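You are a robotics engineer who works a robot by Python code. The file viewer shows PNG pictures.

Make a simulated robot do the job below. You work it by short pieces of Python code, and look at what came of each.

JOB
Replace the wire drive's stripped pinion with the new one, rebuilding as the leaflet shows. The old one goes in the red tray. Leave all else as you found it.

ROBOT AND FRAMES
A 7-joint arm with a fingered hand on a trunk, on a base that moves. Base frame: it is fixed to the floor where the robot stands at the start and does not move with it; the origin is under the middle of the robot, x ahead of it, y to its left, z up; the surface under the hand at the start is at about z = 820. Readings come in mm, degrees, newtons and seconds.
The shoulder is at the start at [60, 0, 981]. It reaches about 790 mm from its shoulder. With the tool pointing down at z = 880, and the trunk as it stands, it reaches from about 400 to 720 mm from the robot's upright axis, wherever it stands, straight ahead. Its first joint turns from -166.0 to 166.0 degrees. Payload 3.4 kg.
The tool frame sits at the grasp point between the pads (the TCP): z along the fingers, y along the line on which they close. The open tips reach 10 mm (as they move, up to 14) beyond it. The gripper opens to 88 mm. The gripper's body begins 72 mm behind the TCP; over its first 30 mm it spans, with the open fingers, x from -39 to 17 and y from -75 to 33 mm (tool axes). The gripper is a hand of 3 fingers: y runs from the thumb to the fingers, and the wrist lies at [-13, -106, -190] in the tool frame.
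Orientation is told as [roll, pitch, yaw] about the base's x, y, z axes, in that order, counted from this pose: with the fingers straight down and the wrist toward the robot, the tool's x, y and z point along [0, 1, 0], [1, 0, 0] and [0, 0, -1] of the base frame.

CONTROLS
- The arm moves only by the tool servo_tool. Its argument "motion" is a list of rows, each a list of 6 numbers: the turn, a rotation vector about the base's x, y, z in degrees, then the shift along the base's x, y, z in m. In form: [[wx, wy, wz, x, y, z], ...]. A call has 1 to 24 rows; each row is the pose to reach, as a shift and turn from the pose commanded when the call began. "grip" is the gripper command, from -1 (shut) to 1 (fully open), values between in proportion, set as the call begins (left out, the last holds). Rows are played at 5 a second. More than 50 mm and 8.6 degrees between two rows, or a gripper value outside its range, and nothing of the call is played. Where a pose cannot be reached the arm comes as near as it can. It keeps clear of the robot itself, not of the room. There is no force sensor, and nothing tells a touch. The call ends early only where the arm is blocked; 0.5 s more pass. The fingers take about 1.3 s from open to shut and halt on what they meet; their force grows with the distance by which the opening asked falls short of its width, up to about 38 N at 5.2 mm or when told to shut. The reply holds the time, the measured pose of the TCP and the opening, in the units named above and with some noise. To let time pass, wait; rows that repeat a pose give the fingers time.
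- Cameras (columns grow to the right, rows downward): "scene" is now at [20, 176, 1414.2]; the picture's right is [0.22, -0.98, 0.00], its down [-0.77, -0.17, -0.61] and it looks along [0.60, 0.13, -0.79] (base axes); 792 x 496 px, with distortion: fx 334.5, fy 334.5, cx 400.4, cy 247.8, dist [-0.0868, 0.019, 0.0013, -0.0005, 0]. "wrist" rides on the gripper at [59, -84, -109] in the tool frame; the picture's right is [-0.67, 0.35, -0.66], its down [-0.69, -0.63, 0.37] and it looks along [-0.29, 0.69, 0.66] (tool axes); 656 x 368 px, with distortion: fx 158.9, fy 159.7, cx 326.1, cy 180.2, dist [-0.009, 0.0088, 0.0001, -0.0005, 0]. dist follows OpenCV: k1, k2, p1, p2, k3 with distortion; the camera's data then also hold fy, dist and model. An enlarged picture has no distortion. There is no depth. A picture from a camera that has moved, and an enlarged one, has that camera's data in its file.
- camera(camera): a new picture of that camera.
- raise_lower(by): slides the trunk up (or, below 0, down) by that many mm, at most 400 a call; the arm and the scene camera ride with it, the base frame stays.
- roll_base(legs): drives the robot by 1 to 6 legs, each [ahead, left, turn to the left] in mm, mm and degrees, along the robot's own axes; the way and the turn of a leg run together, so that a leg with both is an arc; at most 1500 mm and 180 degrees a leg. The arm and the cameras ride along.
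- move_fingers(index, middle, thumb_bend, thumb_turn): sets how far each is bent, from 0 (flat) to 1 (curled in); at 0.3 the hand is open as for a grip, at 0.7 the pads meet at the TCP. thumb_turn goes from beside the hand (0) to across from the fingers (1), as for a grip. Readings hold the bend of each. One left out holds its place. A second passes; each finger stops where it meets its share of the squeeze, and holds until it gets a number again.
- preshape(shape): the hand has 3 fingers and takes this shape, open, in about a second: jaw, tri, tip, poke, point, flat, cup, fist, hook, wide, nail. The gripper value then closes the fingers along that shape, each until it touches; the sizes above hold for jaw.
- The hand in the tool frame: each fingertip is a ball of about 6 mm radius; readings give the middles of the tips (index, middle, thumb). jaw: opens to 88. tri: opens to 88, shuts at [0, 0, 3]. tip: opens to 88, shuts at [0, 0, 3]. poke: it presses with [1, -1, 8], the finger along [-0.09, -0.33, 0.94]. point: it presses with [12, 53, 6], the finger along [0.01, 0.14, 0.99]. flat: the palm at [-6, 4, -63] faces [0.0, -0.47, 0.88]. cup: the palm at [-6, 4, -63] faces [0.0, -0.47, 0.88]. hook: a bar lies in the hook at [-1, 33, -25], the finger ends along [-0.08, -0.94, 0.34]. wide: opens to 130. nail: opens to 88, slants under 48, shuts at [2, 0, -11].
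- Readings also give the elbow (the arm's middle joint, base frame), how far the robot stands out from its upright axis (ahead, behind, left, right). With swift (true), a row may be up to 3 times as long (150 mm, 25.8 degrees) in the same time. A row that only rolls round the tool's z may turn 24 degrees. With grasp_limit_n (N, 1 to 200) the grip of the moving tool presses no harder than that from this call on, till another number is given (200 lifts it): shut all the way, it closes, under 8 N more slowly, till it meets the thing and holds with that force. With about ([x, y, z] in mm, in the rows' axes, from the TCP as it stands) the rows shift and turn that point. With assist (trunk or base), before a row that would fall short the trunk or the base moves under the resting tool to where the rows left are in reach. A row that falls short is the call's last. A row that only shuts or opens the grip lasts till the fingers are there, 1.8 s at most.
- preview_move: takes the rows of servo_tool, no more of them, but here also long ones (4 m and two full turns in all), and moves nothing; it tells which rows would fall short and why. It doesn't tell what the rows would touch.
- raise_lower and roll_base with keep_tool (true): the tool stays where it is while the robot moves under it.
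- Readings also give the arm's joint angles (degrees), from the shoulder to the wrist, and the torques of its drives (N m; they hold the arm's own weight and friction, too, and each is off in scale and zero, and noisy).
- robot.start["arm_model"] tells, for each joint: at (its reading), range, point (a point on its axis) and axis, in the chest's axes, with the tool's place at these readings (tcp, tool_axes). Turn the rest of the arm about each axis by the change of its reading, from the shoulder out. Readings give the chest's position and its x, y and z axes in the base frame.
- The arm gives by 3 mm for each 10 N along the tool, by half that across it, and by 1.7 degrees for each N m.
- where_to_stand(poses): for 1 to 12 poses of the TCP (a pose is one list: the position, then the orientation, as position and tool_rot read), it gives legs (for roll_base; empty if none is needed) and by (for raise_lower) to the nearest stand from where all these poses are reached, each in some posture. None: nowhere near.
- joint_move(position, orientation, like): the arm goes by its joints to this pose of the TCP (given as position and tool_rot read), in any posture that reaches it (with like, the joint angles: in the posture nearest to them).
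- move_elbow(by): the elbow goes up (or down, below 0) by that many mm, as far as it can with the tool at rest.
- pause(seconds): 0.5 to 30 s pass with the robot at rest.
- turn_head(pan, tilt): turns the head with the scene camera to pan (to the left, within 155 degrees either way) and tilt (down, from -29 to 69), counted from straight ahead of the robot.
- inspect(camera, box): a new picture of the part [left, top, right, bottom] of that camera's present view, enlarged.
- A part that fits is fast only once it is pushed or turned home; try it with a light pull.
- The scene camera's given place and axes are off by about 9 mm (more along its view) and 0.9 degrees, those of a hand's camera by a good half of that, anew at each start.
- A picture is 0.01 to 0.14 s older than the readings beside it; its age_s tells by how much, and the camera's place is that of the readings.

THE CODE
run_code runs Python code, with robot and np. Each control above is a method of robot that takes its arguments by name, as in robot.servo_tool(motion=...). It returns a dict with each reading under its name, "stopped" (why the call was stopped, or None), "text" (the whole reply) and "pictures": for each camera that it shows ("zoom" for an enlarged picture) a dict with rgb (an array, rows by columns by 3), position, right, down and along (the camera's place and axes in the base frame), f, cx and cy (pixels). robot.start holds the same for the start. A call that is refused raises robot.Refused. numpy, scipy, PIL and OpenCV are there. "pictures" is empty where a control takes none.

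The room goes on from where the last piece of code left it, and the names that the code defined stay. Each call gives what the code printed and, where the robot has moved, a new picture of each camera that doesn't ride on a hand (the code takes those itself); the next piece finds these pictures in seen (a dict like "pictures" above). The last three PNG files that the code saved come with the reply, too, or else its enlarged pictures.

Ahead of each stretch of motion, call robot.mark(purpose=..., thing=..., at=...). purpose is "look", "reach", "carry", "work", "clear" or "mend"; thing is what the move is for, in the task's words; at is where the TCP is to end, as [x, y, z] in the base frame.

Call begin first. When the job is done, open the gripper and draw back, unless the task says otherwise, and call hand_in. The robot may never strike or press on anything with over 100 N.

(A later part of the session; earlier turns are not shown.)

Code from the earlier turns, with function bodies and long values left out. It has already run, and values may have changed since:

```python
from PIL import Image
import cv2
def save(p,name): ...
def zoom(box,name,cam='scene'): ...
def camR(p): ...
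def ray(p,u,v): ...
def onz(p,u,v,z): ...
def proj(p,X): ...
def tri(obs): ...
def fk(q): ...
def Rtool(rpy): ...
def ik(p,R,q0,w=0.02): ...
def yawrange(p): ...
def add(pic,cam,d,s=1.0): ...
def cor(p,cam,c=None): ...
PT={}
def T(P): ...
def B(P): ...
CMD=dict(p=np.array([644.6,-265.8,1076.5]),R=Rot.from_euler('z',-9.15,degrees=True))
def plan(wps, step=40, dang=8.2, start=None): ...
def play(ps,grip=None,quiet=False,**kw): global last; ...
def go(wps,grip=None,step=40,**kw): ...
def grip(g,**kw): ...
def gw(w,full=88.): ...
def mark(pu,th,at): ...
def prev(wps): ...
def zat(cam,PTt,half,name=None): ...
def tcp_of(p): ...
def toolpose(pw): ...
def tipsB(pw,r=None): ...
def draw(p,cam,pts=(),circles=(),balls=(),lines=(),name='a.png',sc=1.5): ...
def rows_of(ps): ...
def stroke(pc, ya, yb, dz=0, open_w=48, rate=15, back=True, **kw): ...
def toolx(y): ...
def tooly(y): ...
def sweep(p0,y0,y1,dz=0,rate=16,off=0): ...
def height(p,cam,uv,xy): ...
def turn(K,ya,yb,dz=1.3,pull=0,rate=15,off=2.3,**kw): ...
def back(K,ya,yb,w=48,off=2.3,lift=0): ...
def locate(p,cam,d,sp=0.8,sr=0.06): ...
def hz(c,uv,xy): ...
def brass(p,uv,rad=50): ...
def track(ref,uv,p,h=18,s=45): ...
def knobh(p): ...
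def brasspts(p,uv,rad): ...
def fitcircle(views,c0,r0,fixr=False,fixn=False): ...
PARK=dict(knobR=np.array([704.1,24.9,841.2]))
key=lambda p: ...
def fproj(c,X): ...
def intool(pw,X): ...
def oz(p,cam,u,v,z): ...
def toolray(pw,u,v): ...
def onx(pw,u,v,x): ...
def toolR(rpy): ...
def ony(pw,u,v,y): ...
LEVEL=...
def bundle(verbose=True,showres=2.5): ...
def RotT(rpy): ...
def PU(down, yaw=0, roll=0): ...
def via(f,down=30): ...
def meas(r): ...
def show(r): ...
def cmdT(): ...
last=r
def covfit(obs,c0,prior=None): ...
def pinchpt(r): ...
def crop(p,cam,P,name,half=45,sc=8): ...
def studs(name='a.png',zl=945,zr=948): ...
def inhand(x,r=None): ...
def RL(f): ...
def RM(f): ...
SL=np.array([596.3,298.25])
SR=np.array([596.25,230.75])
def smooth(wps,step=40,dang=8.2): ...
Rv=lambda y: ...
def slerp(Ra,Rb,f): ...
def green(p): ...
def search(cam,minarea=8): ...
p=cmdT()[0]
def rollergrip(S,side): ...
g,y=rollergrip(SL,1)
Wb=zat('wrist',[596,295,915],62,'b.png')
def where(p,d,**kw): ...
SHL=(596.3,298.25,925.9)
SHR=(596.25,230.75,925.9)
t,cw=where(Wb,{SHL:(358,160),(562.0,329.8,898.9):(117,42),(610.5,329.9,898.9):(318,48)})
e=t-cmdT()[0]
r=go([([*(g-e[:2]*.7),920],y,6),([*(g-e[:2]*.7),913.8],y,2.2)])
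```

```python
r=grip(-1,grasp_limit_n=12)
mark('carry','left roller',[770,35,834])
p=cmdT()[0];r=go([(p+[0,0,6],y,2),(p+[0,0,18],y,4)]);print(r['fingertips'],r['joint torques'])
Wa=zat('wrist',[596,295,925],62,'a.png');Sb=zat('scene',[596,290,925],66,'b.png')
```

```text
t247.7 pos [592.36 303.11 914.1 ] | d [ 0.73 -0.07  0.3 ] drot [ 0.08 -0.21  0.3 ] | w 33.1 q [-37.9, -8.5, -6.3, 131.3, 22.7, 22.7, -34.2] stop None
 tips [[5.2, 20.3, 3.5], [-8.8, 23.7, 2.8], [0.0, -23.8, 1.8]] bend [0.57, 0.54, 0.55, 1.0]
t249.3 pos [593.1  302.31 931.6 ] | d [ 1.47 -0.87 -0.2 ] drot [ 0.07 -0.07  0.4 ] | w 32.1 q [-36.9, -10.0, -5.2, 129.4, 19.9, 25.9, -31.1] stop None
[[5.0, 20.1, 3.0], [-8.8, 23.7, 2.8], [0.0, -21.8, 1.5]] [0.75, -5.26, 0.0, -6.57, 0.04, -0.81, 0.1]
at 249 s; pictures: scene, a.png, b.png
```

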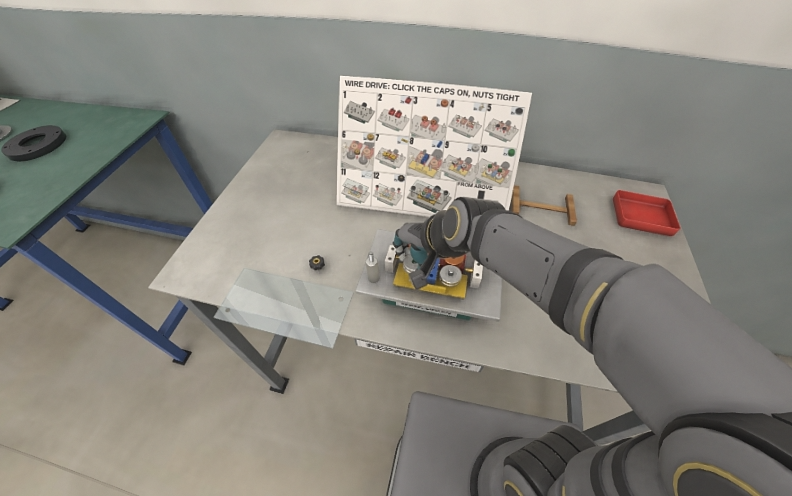

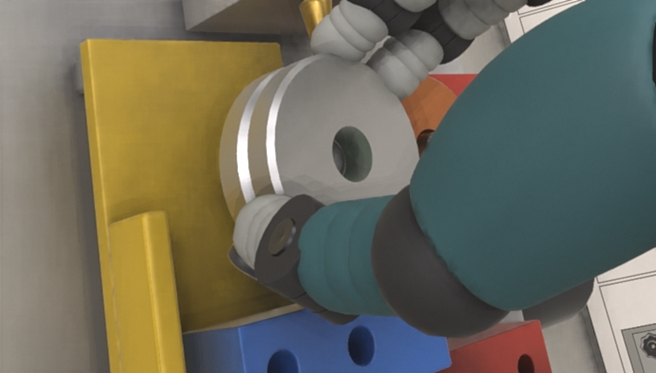

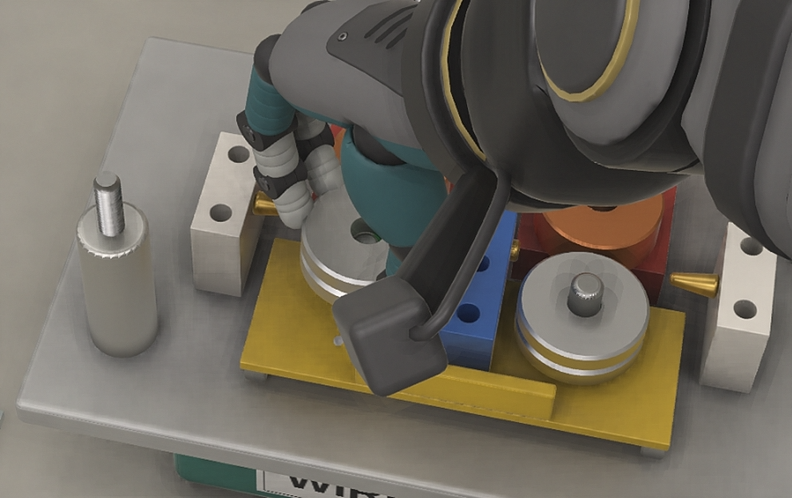

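```python
t,cw=where(Wa,{(562.0,329.8,898.9):(81,40),(611.5,329.9,898.9):(280,43),'bl2':(361,345)})
print(hz(cw,(352,154),SL),t)
def circum(t):
    t=np.array(t)[:,:2];A=2*(t[1:]-t[0]);b=(t[1:]**2).sum(1)-(t[0]**2).sum();c=np.linalg.solve(A,b);return c,np.linalg.norm(t[0]-c)
print(circum(last['fingertips']),intool(Wa,[*SL,932]))
```

```text
locate [-0.1   1.28 -0.23  0.03 -0.01 -0.03] [ 0.73 -0.35  0.32 -0.11 -0.99  0.8 ]
 TCP by picture [592.8  302.44 930.16]
[596.33 298.01 931.82] [592.8  302.44 930.16]
(array([-7.52,  0.35]), np.float64(23.38886461244374)) [-6.16 -1.71 -1.44]
at 249 s; pictures: none, as the robot has not moved
```

```python
mark('mend','left roller',[595,301.4,914])
p=cmdT()[0];r=go([([p[0],p[1],917],y,6),([p[0],p[1],914.3],y,2.7)])
y=51
r=play([(CMD['p'],CMD['R'])]*2+plan([([593,302.4,914],49),([594.2,301.4,913.8],y)]),grip=gw(41));print(r['fingertips'])
r=grip(-1,grasp_limit_n=10);print(circum(r['fingertips']))
Wa=zat('wrist',[596,295,912],62,'a.png');print(intool(Wa,[*SL,915]))
```

```text
t250.4 pos [591.56 303.69 914.9 ] | d [-0.07  0.51  0.6 ] drot [ 0.01 -0.14  0.3 ] | w 32.1 q [-37.8, -8.5, -6.0, 131.3, 22.5, 22.7, -33.9] stop None
t252.3 pos [594.03 301.55 914.5 ] | d [-0.17  0.15  0.7 ] drot [-0.05 -0.22 -0.1 ] | w 40.6 q [-39.3, -7.6, -9.1, 130.3, 27.7, 24.5, -43.1] stop None
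[[6.3, 25.0, 2.9], [-8.9, 26.6, 2.5], [1.1, -26.1, 2.1]]
t253.7 pos [593.91 301.03 914.3 ] | d [-0.29 -0.37  0.5 ] drot [-0.05 -0.22 -0.1 ] | w 32.9 q [-39.3, -7.6, -9.2, 130.4, 27.9, 24.5, -43.3] stop None
 tips [[5.5, 21.5, 3.3], [-9.0, 22.9, 3.1], [1.0, -24.2, 2.9]] bend [0.56, 0.54, 0.55, 1.0]
(array([-3.96, -0.64]), np.float64(24.074978485087236))
[-3.08 -1.62 -1.74]
at 254 s; pictures: scene, a.png
```

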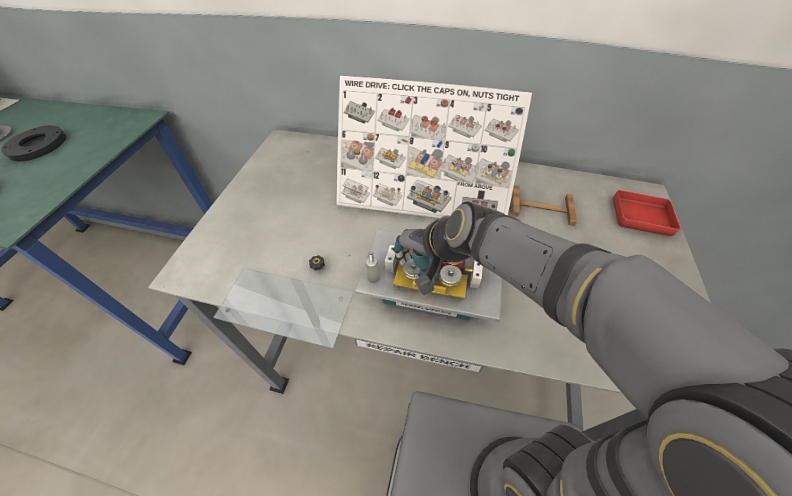

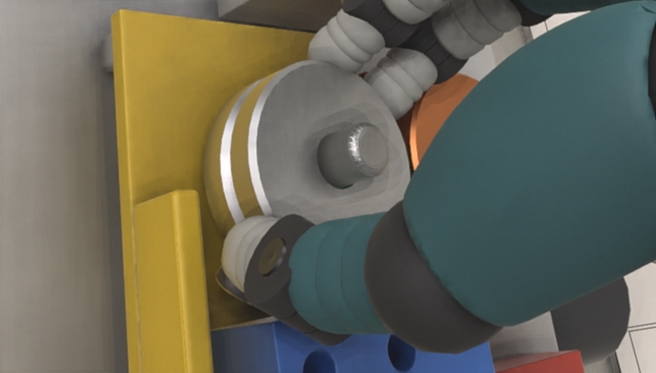

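```python
mark('carry','left roller',[770,30,834])
p=cmdT()[0];r=go([(p+[0,0,6],y,3),(p+[0,0,34],y,6)]);print(r['fingertips'],circum(r['fingertips']))
Wa=zat('wrist',[596,295,945],55,'a.png')
assert r['width']>28 and abs(circum(r['fingertips'])[0][0])<7
r=go([(p+[2,-10,62],y,20),([660,130,990],y+5),([750,40,930],y+10),([770,30,860],y+12),([770,30,844],y+12,8)]);print(r['fingertips'],circum(r['fingertips']))
Wb=zat('wrist',[770,30,842],55,'b.png');Sb=zat('scene',[740,10,840],55,'c.png')
```

```text
t255.7 pos [597.28 301.47 947.6 ] | d [ 3.08  0.07 -0.2 ] drot [-0.05 -0.22 -0.1 ] | w 32.3 q [-37.4, -10.6, -7.4, 126.5, 22.1, 30.6, -36.9] stop None
[[5.3, 21.1, 3.5], [-9.2, 23.0, 4.1], [0.3, -23.5, 3.2]] (array([-4.88, -0.34]), np.float64(23.73438281075468))
t259.5 pos [771.31  29.5  841.8 ] | d [ 1.31 -0.5  -2.2 ] drot [ 0.31 -0.05  0.  ] | w 32.5 q [-8.1, 42.3, -36.8, 85.8, 66.5, 71.9, -114.1] stop None
[[5.3, 21.1, 3.5], [-9.2, 23.2, 2.9], [0.3, -23.5, 3.2]] (array([-5.2, -0.3]), np.float64(23.840587237519166))
at 260 s; pictures: scene, a.png, b.png, c.png
```

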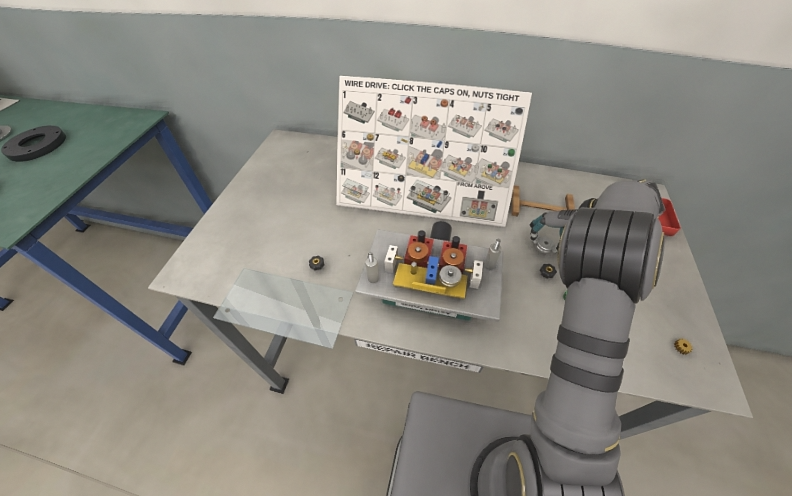

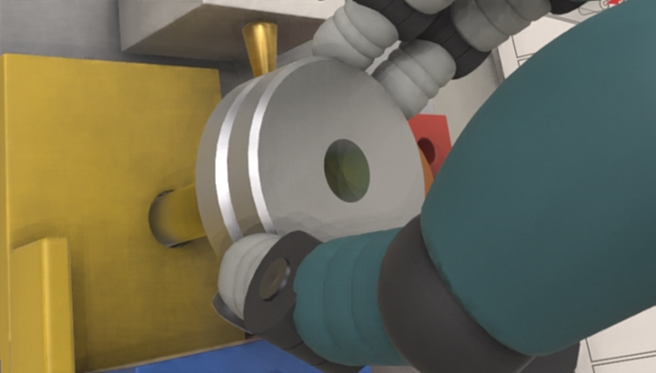

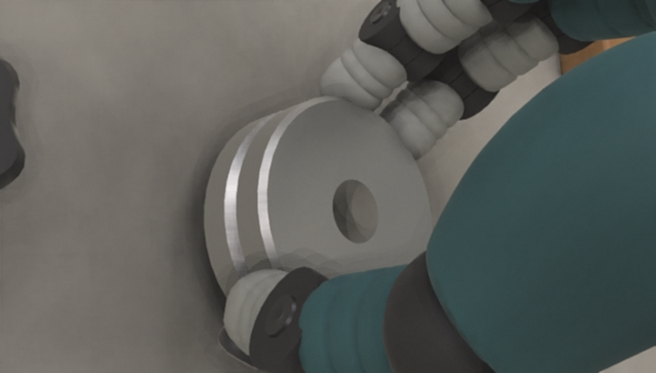

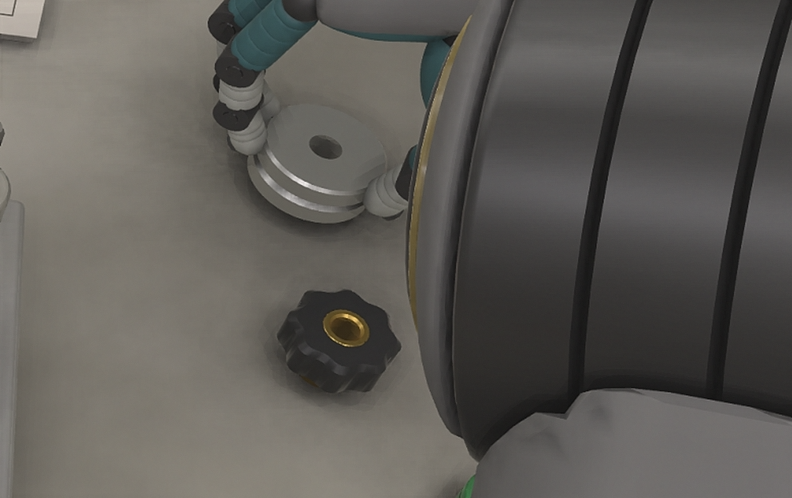

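```python
r=go([([770,30,838],63,4),([770,30,835],63,1.5)])
mark('clear','left roller',[770,30,880])
play([(CMD['p'],CMD['R'])]*2+plan([([770,30,852],63,9),([765,35,890],55)]),grip=gw(47))
y=-46;g=np.array([596.65,229.05])
mark('reach','right roller',[*g,914])
r=go([([720,80,975],25),([615,205,985],-30),([*g,945],y,20),([*g,931],y,7)],grip=gw(41));print(r['fingertips'])
Wb=zat('wrist',[596,235,915],62,'b.png');Sb=zoom([500,205,632,288],'c.png')
print(fproj(cor(Wb,'w'),[PT[n] for n in('bl1','bl2','wh1','wh2','opinR')]+[B(SHR)]).ravel())
```

```text
t260.6 pos [770.77  30.32 836.5 ] | d [0.77 0.32 1.5 ] drot [ 0.31 -0.05  0.  ] | w 32.8 q [-8.0, 42.6, -36.4, 86.5, 66.9, 71.2, -114.9] stop None
t263.0 pos [767.12  34.69 889.  ] | d [ 2.12 -0.31 -1.  ] drot [ 0.11 -0.2   0.1 ] | w 46.3 q [-12.4, 33.6, -39.6, 90.2, 63.5, 68.5, -104.3] stop None
t266.7 pos [597.81 228.82 931.3 ] | d [ 1.16 -0.23  0.3 ] drot [-0.43 -0.13 -0.1 ] | w 40.9 q [-29.3, -1.8, 16.0, 120.9, -40.3, 67.9, 109.3] stop None
[[4.8, 26.4, 3.6], [-10.5, 25.8, 4.2], [0.0, -28.2, 1.7]]
[212.41 286.97 194.97 170.9  493.25 117.49 468.94  23.43 309.68 -19.74 381.1  169.03]
at 267 s; pictures: scene, b.png, c.png
```

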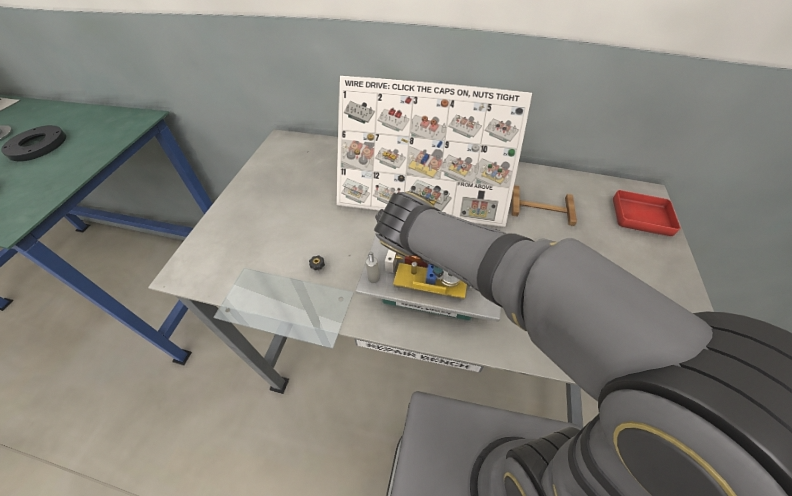

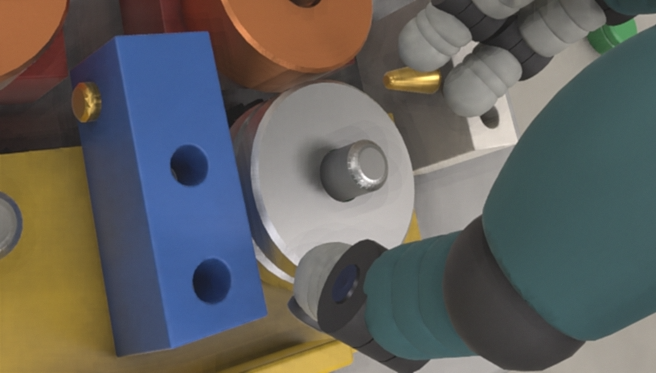

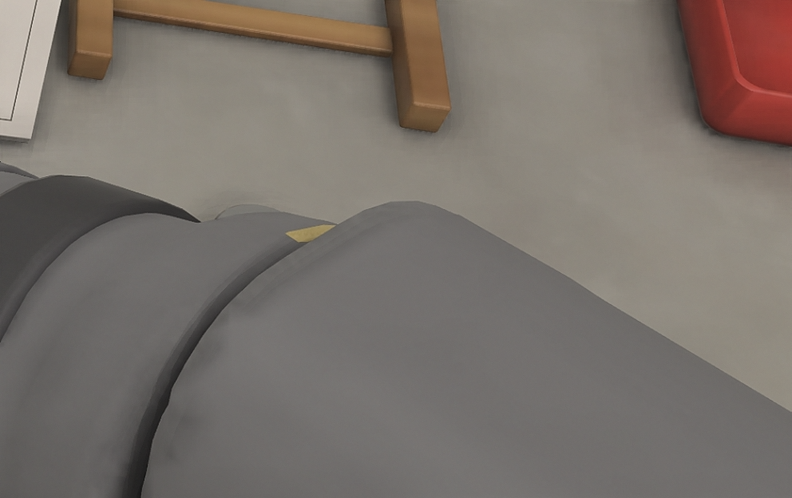

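```python
W20=Wb
t,cw=where(Wb,{'bl1':(211.5,281),'bl2':(188.5,164),'wh1':(489,118)})
print('shaft top',hz(cw,(370,163),SR),T(onz(cw,370,163,925.9)))
e=t-cmdT()[0];print(e)
gg=g-e[:2]*.8
r=go([([*gg,920],y,6),([*gg,913.8],y,2.2)]);print(r['fingertips'],r['joint torques'])
r=grip(-1,grasp_limit_n=10);print(circum(r['fingertips']))
Wa=zat('wrist',[596,235,912],62,'a.png');print(intool(Wa,[*SR,915]))
```

```text
locate [ 0.77  0.68 -0.87 -0.04 -0.02  0.03] [-2.94  0.35  2.93  2.16  0.46 -3.34]
 TCP by picture [596.53 229.79 932.11]
shaft top [597.02 230.86 924.18] [596.81 232.32 925.9 ]
[-0.12  0.74  1.11]
t268.0 pos [598.25 227.98 914.1 ] | d [ 1.5  -0.48  0.3 ] drot [-0.28  0.    0.1 ] | w 40.9 q [-29.2, 0.0, 16.0, 122.4, -41.7, 65.5, 111.7] stop None
[[4.8, 26.4, 3.6], [-10.5, 25.8, 4.2], [0.0, -28.2, 1.7]] [0.54, -4.5, -0.29, -4.33, -0.49, -0.08, 0.17]
t269.3 pos [598.44 228.01 913.6 ] | d [ 1.7  -0.45 -0.2 ] drot [-0.35 -0.06 -0.1 ] | w 32.7 q [-29.2, 0.1, 16.0, 122.4, -41.7, 65.5, 111.8] stop None
 tips [[5.5, 19.8, 2.7], [-9.0, 19.7, 2.4], [0.0, -27.1, 2.2]] bend [0.57, 0.58, 0.55, 1.0]
(array([-1.59, -3.14]), np.float64(24.01204706499934))
[ 0.   -3.26 -0.95]
at 269 s; pictures: scene, a.png
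```

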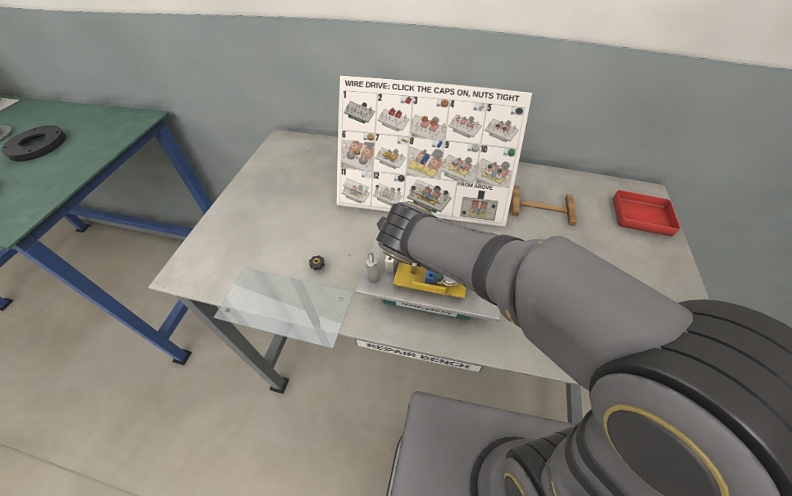

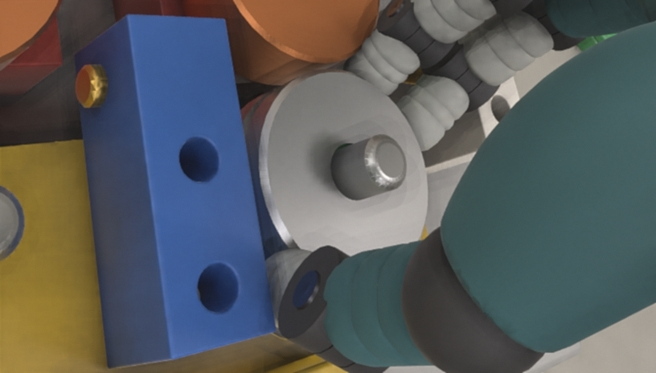

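```python
mark('carry','right roller',[770,-50,834])
p=cmdT()[0];r=go([(p+[-0.7,0,6],y,3),(p+[-1,0.3,34],y,6)]);print(r['fingertips'],circum(r['fingertips']))
assert r['width']>28 and abs(circum(r['fingertips'])[0][0])<7
r=go([(p+[2,-10,64],y+5,20),([660,110,990],-10),([750,-35,930],22),([770,-50,860],32),([770,-50,844],33,8)]);print(r['fingertips'],circum(r['fingertips']))
Wb=zat('wrist',[770,-50,842],55,'b.png');D4=zoom([385,225,495,305],'c.png')
```

```text
t271.4 pos [595.66 227.66 948.9 ] | d [-0.08 -1.1   1.1 ] drot [-0.35 -0.06 -0.1 ] | w 30.6 q [-29.1, -3.5, 16.0, 119.3, -39.0, 70.1, 106.7] stop None
[[5.4, 20.3, 4.1], [-7.8, 18.8, 2.9], [0.0, -26.4, 2.7]] (array([ 1.35, -2.89]), np.float64(23.544811327010294))
t274.9 pos [770.17 -49.2  841.3 ] | d [ 0.17  0.8  -2.7 ] drot [ 0.11 -0.17  0.  ] | w 29.9 q [-6.3, 38.6, -42.1, 94.5, 73.4, 58.5, -102.2] stop None
[[5.4, 20.3, 4.1], [-7.8, 18.8, 2.9], [0.0, -26.4, 2.7]] (array([ 1.35, -2.89]), np.float64(23.544811327010294))
at 275 s; pictures: scene, b.png, c.png
```

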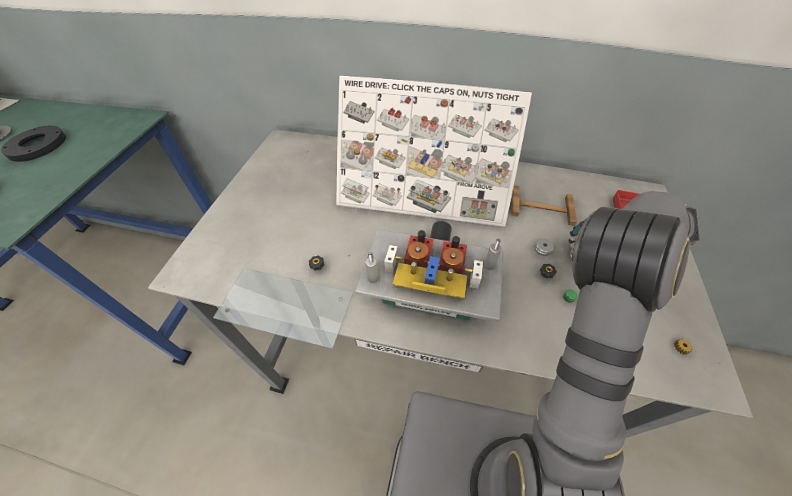

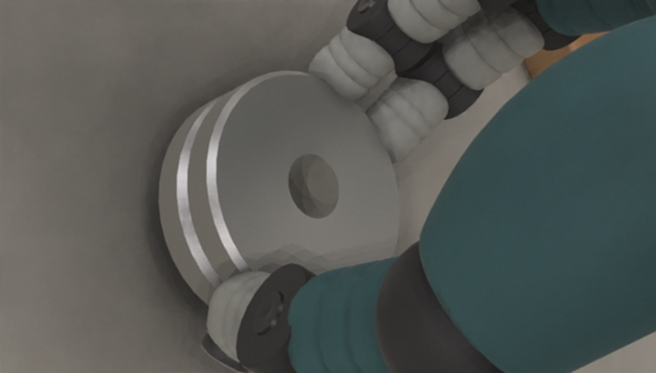

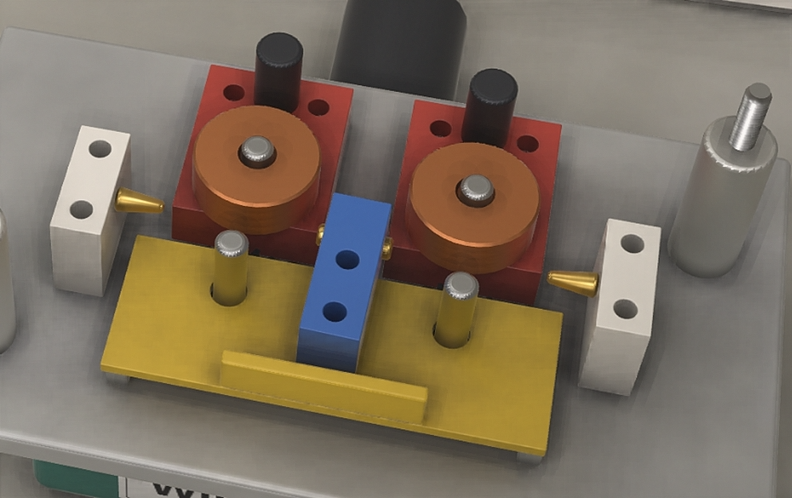

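```python
r=go([([770,-50,838],33,4),([770,-50,835],33,1.5)])
mark('clear','right roller',[770,-50,880])
play([(CMD['p'],CMD['R'])]*2+plan([([770,-50,852],33,9),([765,-45,890],42)]),grip=gw(47))
GY=np.array([593.7,264.3,913.2])
wp=[([720,60,975],85),([620,230,995],160),([594,264,950],180,20),([593.5,264.3,936],180,7)]
prev([w[:2] for w in wp]+[(GY,180),(GY+[0,0,70],180),([640,100,990],140),([680,-130,900],90),([680,-130,837],90)])
mark('reach','yellow plate',GY)
r=go(wp,grip=gw(75));print(r['fingertips'])
Wb=zat('wrist',[596,250,912],70,'b.png');Sb=zoom([385,225,495,305],'c.png')
print(fproj(cor(Wb,'w'),[PT[n] for n in('bl1','bl2','wh1','wh2','opinR')]+[B(SHR),B(SHL)]).ravel())
```

```text
t275.9 pos [769.99 -49.33 836.4 ] | d [-0.01  0.67  1.4 ] drot [ 0.03 -0.22 -0.  ] | w 29.9 q [-6.9, 39.9, -43.0, 94.6, 75.0, 58.8, -103.2] stop None
t278.7 pos [767.53 -47.29 891.2 ] | d [ 2.53 -2.29  1.2 ] drot [-0.09 -0.35  0.1 ] | w 48.3 q [-5.7, 36.2, -43.9, 88.3, 67.0, 68.5, -101.8] stop None
every row is in reach
fingertips at the last pose, as now bent (base frame): [[650.0, -208.0, 833.0], [665.0, -210.0, 833.0], [646.0, -268.0, 834.0]]
t283.7 pos [593.78 264.94 935.7 ] | d [ 0.28  0.64 -0.3 ] drot [0.1 0.2 0.4] | w 76.1 q [-40.2, 28.5, -18.4, 82.0, 22.2, 106.0, -159.7] stop None
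[[4.7, 42.9, 3.8], [-9.2, 43.9, 2.5], [-0.4, -44.6, 3.3]]
[414.09 177.77 378.64 242.62  51.56 -11.19 -57.72  72.1  144.01 294.3  296.58 110.09 512.7  308.24]
at 284 s; pictures: scene, b.png, c.png
```

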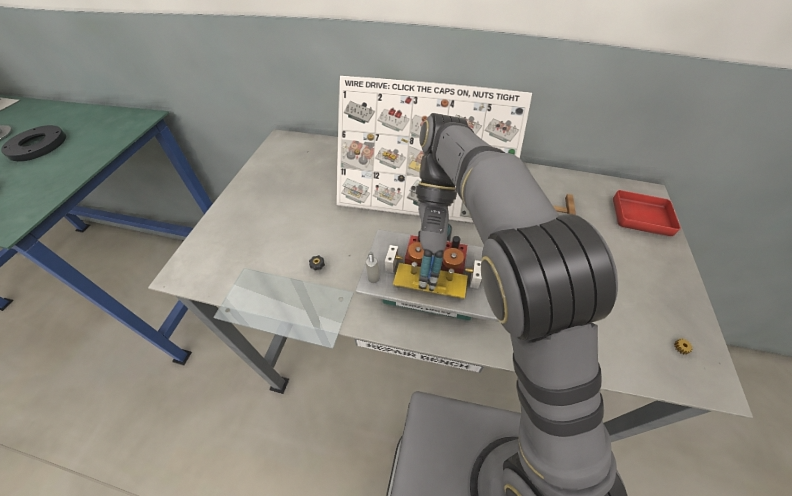

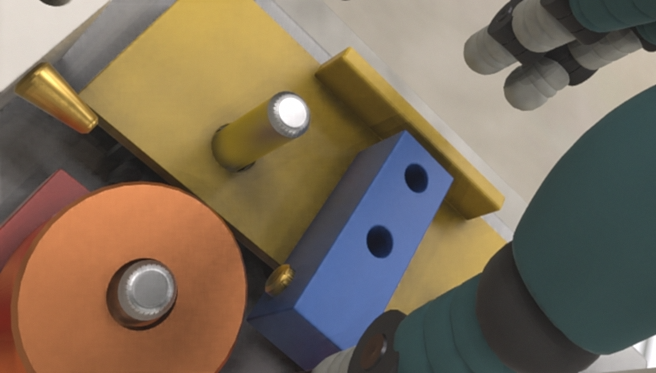

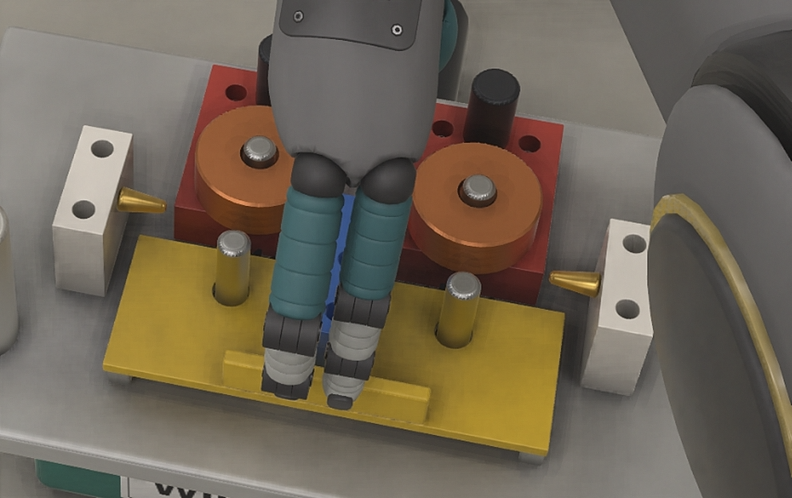

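```python
W21=Wb;S21=Sb
add(W21,'w',dict(shR=(291.5,109.5),opinR=(148,290),bl1x=(415.5,177.5),bl2x=(379.5,241.5)));add(W20,'w',dict(shR=(370,163),wh1=(489,118),bl1x=(211.5,281),bl2x=(188.5,164)))
add(S21,'s',dict(shR=(463,283),shL=(233,241),wl1=(83.5,209.5),wl2=(102,148.5),wh1=(627.5,308.5),wh2=(634.5,243.5),opinR=(479,187),opinL=(260,148)))
add(D4,'s',dict(shR=(461,283),shL=(231.5,241),wl1=(81,209.5),wl2=(100,149),wh1=(625,309),wh2=(632,244),bl1x=(335,311.5),bl2x=(347,259.5),studR=(757,92)))
LEVEL+=[('shL','shR'),('bl1x','bl2x')];PT['shL']=B(np.array(SHL));PT['shR']=B(np.array(SHR))
r=go([([593.5,264.2,920],180,6),([593.5,264.2,913.2],180,2.4)]);print(r['fingertips'])
r=grip(-1,grasp_limit_n=9)
Sa=zoom([385,225,495,305],'a.png')
mark('carry','yellow plate',[680,-130,838])
p=cmdT()[0];r=go([(p+[0,0,4],180,2),(p+[0,0,15],180,4)]);print(r['fingertips'],r['joint torques'])
Wb=zat('wrist',[596,250,920],70,'b.png');Sb=zoom([385,225,495,305],'c.png')
```

```text
t285.2 pos [594.74 263.98 912.2 ] | d [ 1.24 -0.22 -1.  ] drot [0.1 0.2 0.3] | w 76.1 q [-39.7, 29.9, -17.9, 84.1, 22.1, 102.7, -160.9] stop None
[[4.7, 42.9, 3.8], [-9.2, 43.9, 2.5], [-0.4, -44.6, 3.3]]
t290.4 pos [594.43 264.04 912.3 ] | d [ 0.93 -0.16 -0.9 ] drot [0.1 0.2 0.3] | w 59.4 q [-39.7, 29.9, -17.9, 84.1, 22.1, 102.7, -160.9] stop None
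 tips [[4.7, 35.4, 3.6], [-8.6, 34.9, 3.0], [0.0, -35.1, 3.0]] bend [0.44, 0.44, 0.42, 0.99]
t292.7 pos [593.81 263.53 927.8 ] | d [ 0.31 -0.67 -0.4 ] drot [0.1 0.2 0.3] | w 59.5 q [-39.6, 28.7, -17.7, 83.3, 21.8, 104.5, -160.2] stop None
[[5.2, 34.1, 3.1], [-8.6, 34.9, 3.0], [0.6, -36.3, 3.9]] [-0.23, -10.38, -0.86, -4.54, 0.08, 0.47, 0.12]
at 293 s; pictures: scene, a.png, b.png, c.png
```

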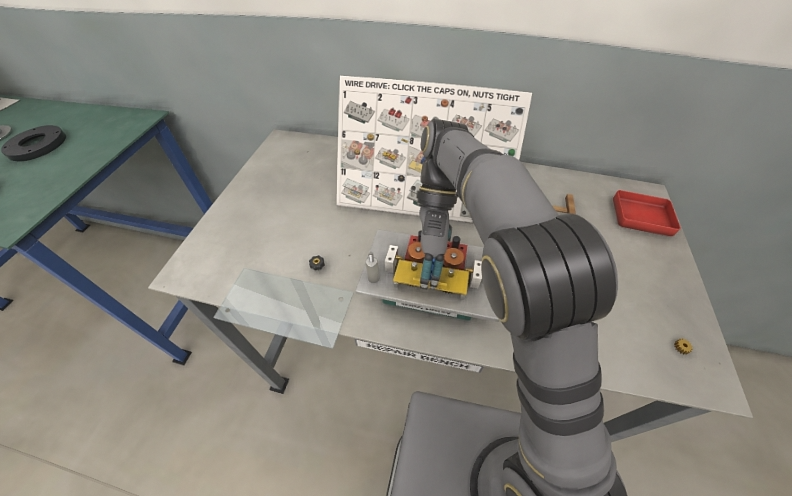

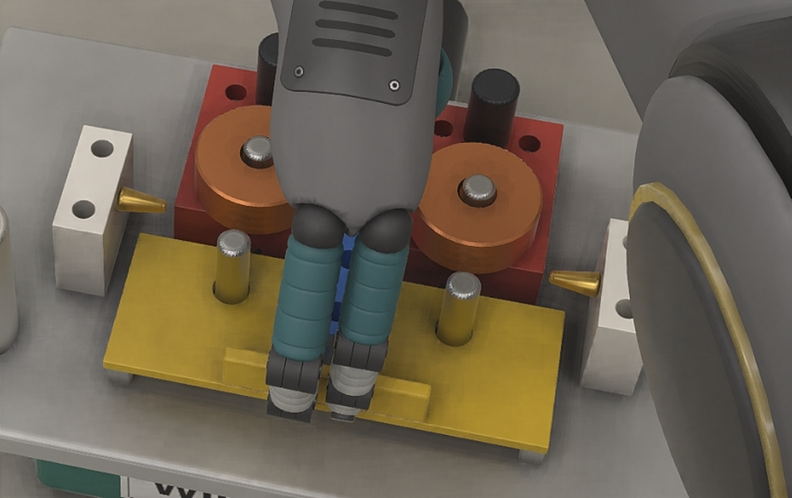

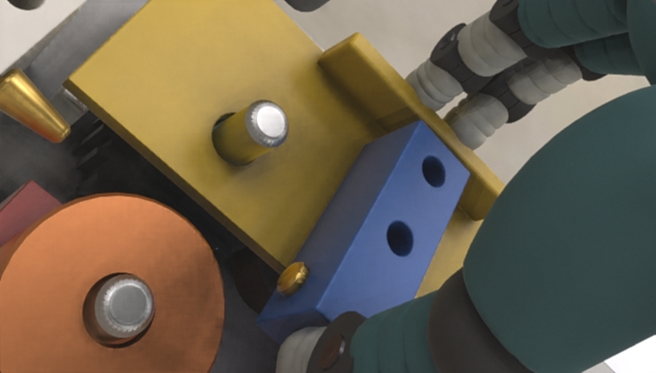

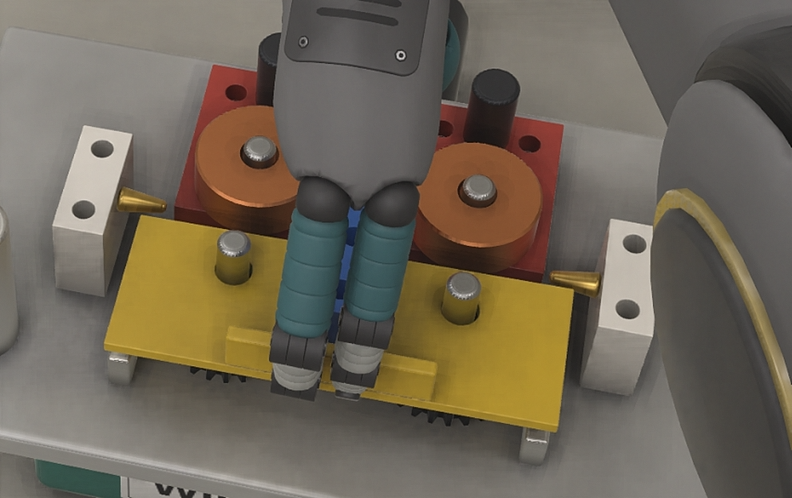

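```python
bundle(verbose=False)
for n in('shL','shR','bl1x','bl2x','opinL','opinR','studR','studL','wh1','wl1'):print(n,T(PT[n]))
ca,cb=cor(Sa,'s'),cor(Sb,'s')
for n,u0,u1 in[('FL',(105,367),(105,346)),('FR',(550,446),(559,424)),('BL',(141,235),(138,216)),('BR',(564,310),(574,288)),('tabL',(226,349),(228,327))]:
    z0=915.1 if n=='tabL' else 898.9
    P=T(onz(ca,*u0,z0));print(n,P,hz(cb,u1,P[:2]))
t,cw=where(Wb,{'shR':(267.5,121.5),'opinR':(126,306)})
print(hz(cw,(433.5,171),T(PT['bl1x'])[:2]),hz(cw,(400,239),T(PT['bl2x'])[:2]),hz(cw,(64,84),[610.9,198.7]))
```

```text
res s [  20.   176.  1414.2] yelFR [-3.66 -0.72]
  res w [ 361.3 -172.7 1186.1] covFR [-3.6  -2.51]
  res s [ 290.5  204.3 1414.2] yelFR [2.76 0.74]
  res s [  20.   176.  1414.2] r3 [ 0.6  -3.06]
  res w [ 652.3  148.2 1137.5] newp [3.38 0.75]
  res w [ 767.9   97.2 1105.6] r3 [-1.02  2.3 ]
  res w [ 627.1  234.1 1040.2] bl1x [-3.31 -0.18]
rms 0.7282813688190105 {'s': array([ 4.06,  2.01, -9.46, -0.48,  0.32, -0.02]), 'w': array([ 1.02, -4.21, -8.54,  0.22,  0.13,  0.25])}
shL [597.24 298.63 924.12]
shR [597.15 230.68 924.12]
bl1x [583.41 264.65 918.24]
bl2x [602.53 264.69 918.2 ]
opinL [638.46 298.32 916.89]
opinR [638.1  230.82 916.88]
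studR [654.68 157.28 962.43]
studL [576.35 371.38 962.43]
wh1 [605.06 182.72 914.54]
wl1 [605.5  346.42 914.53]
FL [561.86 329.51 898.9 ] [561.93 329.27 910.47]
FR [563.87 198.54 898.9 ] [563.78 197.94 911.77]
BL [610.88 329.78 898.9 ] [610.68 330.59 908.95]
BR [611.56 199.24 898.9 ] [611.43 198.21 911.28]
tabL [565.62 294.24 915.1 ] [565.66 293.97 926.8 ]
 locate [-0.38 -0.21 -1.06  0.    0.   -0.02] [ 1.46 -0.07 -1.32  0.01]
 TCP by picture [593.83 263.23 926.01]
[583.3  264.48 932.11] [602.02 264.06 931.93] [610.9  198.98 908.43]
at 293 s; pictures: none, as the robot has not moved
```

```python
Wc=zat('wrist',[600,255,915],55,'tmp.jpg')
im=cv2.resize(Wc['rgb'],None,fx=2,fy=2,interpolation=cv2.INTER_CUBIC);im=np.clip(im.astype(float)*1.6,0,255).astype(np.uint8);Image.fromarray(im).save('a.png')
zoom([392,85,480,195] and [395,135,455,175],'b.png');
```

```text
at 296 s; pictures: a.png, b.png
```

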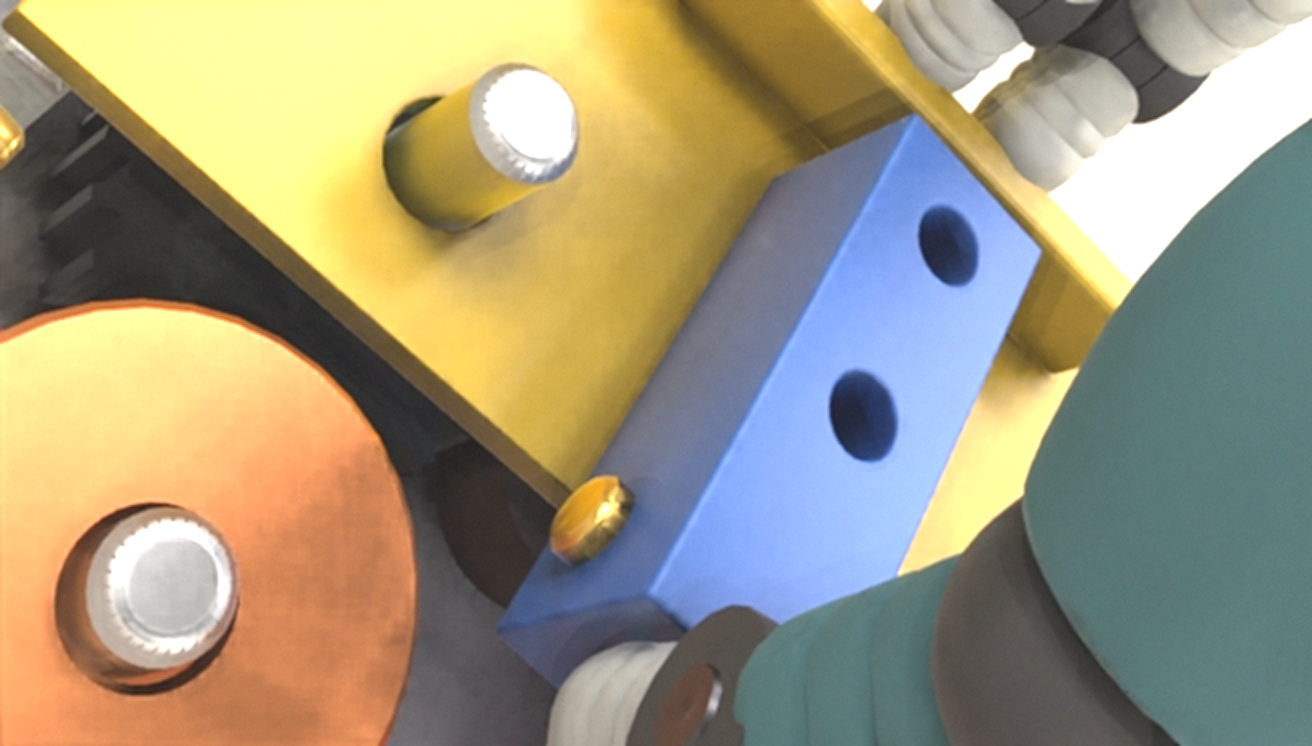

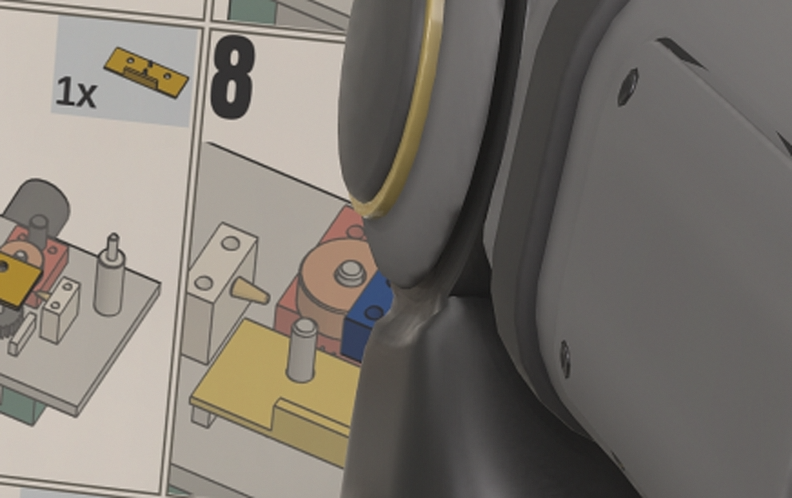

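```python
print(cmdT())
print({k:v for k,v in last.items() if k not in ('pictures','text')})
zoom([385,225,495,305],'a.png')
r=robot.camera(camera='wrist')
from PIL import Image
Image.fromarray(r['pictures']['wrist']['rgb']).resize((1312,736),Image.LANCZOS).save('w.png')
import inspect
```

```text
(array([593.5, 264.2, 928.2]), Rotation.from_matrix(array([[-1., -0.,  0.],
                            [ 0., -1.,  0.],
                            [ 0.,  0.,  1.]])))
{'stopped': None, 'clock': 292.7, 'position': [628.3, 165.2, 927.8], 'tool_rot': [-0.1, -0.2, 171.1], 'width': 59.5, 'shape': 'jaw', 'bend': [0.44, 0.44, 0.42, 0.99], 'fingertips': [[5.2, 34.1, 3.1], [-8.6, 34.9, 3.0], [0.6, -36.3, 3.9]], 'joint angles': [-39.6, 28.7, -17.7, 83.3, 21.8, 104.5, -160.2], 'joint torques': [-0.23, -10.38, -0.86, -4.54, 0.08, 0.47, 0.12], 'elbow': [437.2, 94.3, 1193.7], "joints allow a turn about the tool's z of": [300.0, -20.0], 'trunk travel left (down, up)': [-454.0, 136.0], 'robot x, y, heading': [242.2, 34.1, -9.2], 'stands out': [523.0, 280.0, 268.0, 267.0], 'chest position': [242.8, 35.3, 980.4], 'chest axes': [[0.9873, -0.159, 0.0002], [0.159, 0.9873, -0.001], [0.0, 0.001, 1.0]], 'head pan, tilt': [12.5, 52.3]}
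at 298 s; pictures: a.png, w.png
```

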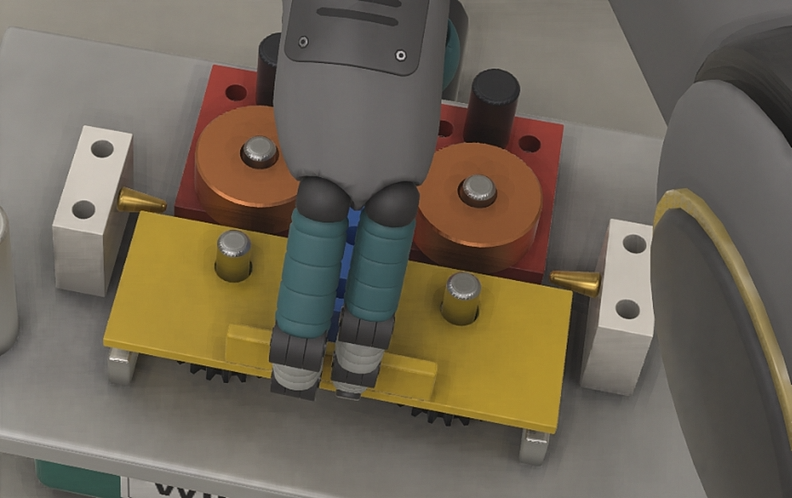

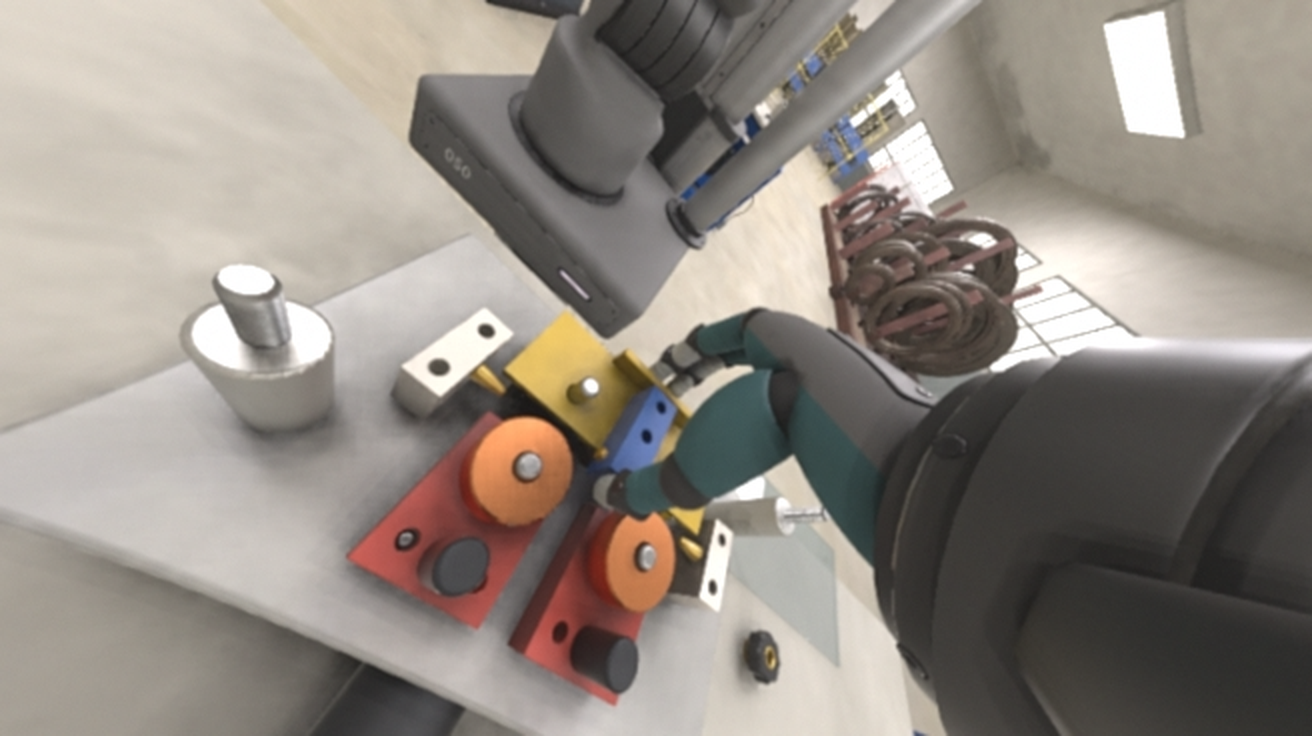

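```python
z=zoom([385,225,495,305],'a.png')
c=cor(z,'s')
for uv,xy in [((104,342),(562,330)),((559,427),(562,198.5)),((140,212),(611,330)),((572,291),(611,198.5))]:
    print(hz(c,uv,xy))
z2=zoom([410,255,460,295],'b.png')
zat('wrist',(595,264,915),60,'w.png')
```

```text
[562.12 329.58 912.22]
[561.92 197.97 913.2 ]
[610.99 330.02 910.78]
[611.01 198.59 910.17]
at 302 s; pictures: a.png, b.png, w.png
```

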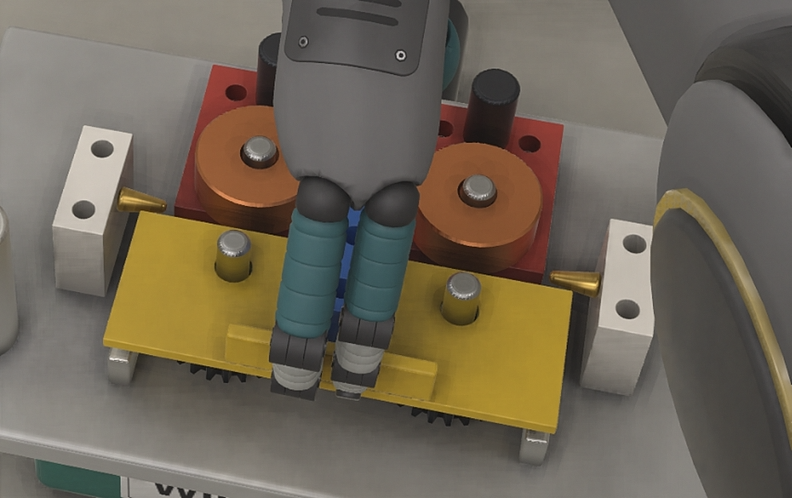

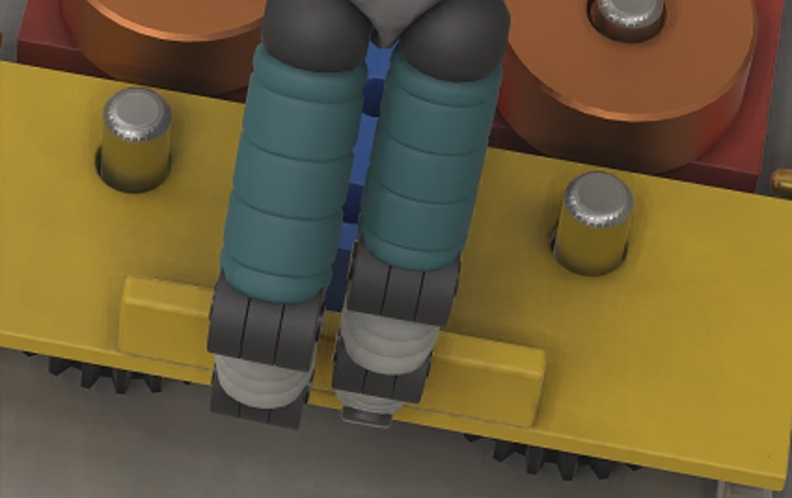

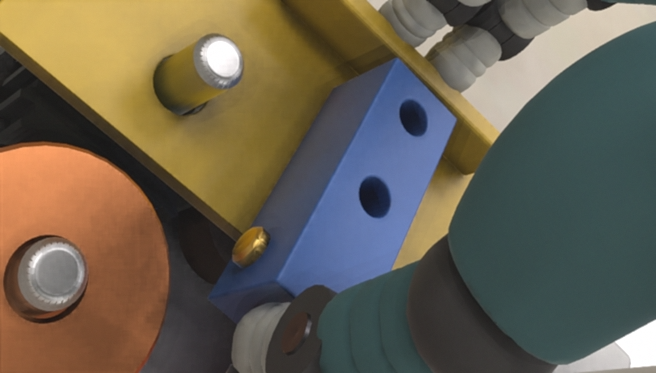

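```python
mark('carry','yellow plate with blue guide',(680,-130,838))
r=go([((593.5,264.2,950),180,5),((593.5,264.2,985),180,18)])
print(r['fingertips'],r['width'])
z=zoom([385,205,505,305],'a.png')
zat('wrist',(595,264,965),75,'w.png')
```

```text
t303.5 pos [594.54 263.34 986.2 ] | d [ 1.04 -0.86  1.2 ] drot [0.1 0.2 0.3] | w 58.1 q [-38.6, 26.2, -16.9, 75.7, 21.8, 113.7, -156.7] stop None
[[5.2, 34.1, 3.1], [-9.1, 33.8, 3.1], [0.6, -36.3, 3.9]] 58.1
at 304 s; pictures: scene, a.png, w.png
```

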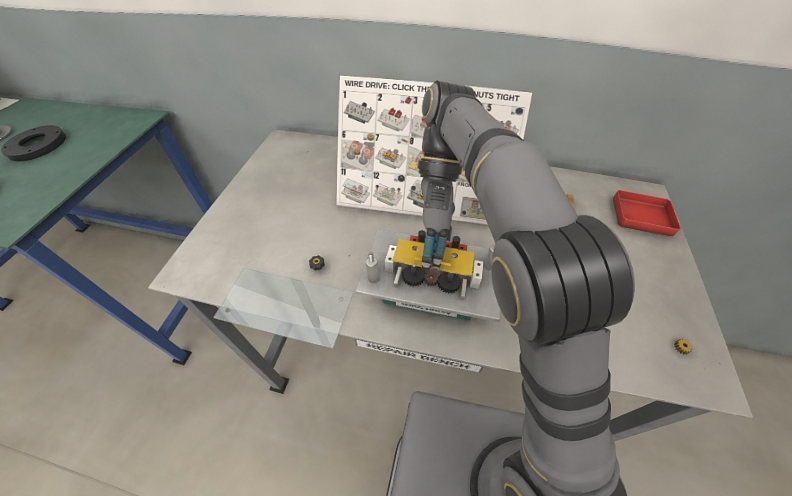

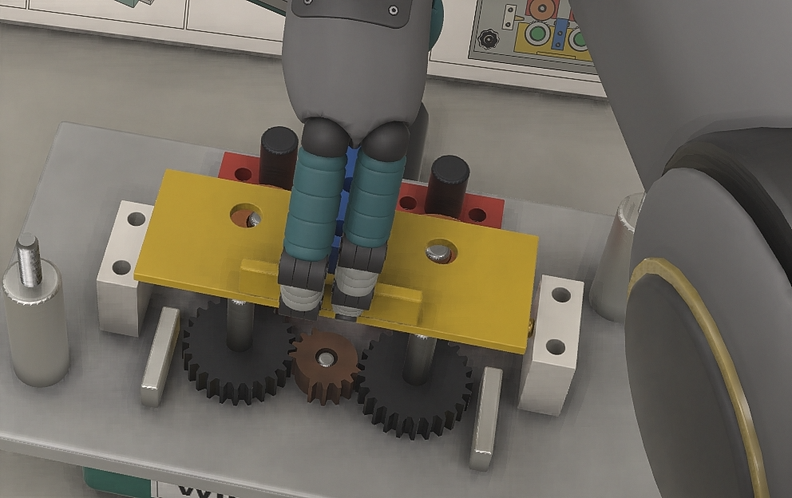

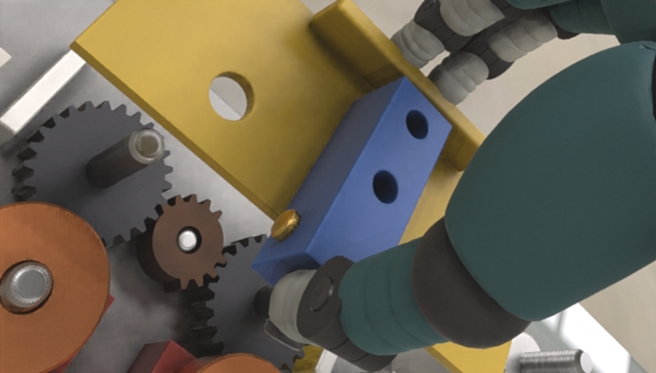

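```python
zP=zat('scene',(597,264.5,885),22,'a.png')
wP=zat('wrist',(597,264.5,885),45,'w.png')
c=cor(z,'s')
for uv,xy in [((135,275),(563,329)),((526,349),(563,197.5)),((167,170),(612,329)),((538,236),(612,197.5))]:
    print(hz(c,uv,xy))
```

```text
[562.88 329.43 971.97]
[563.14 198.48 969.84]
[611.86 329.6  969.47]
[612.12 198.49 967.88]
at 307 s; pictures: a.png, w.png
```

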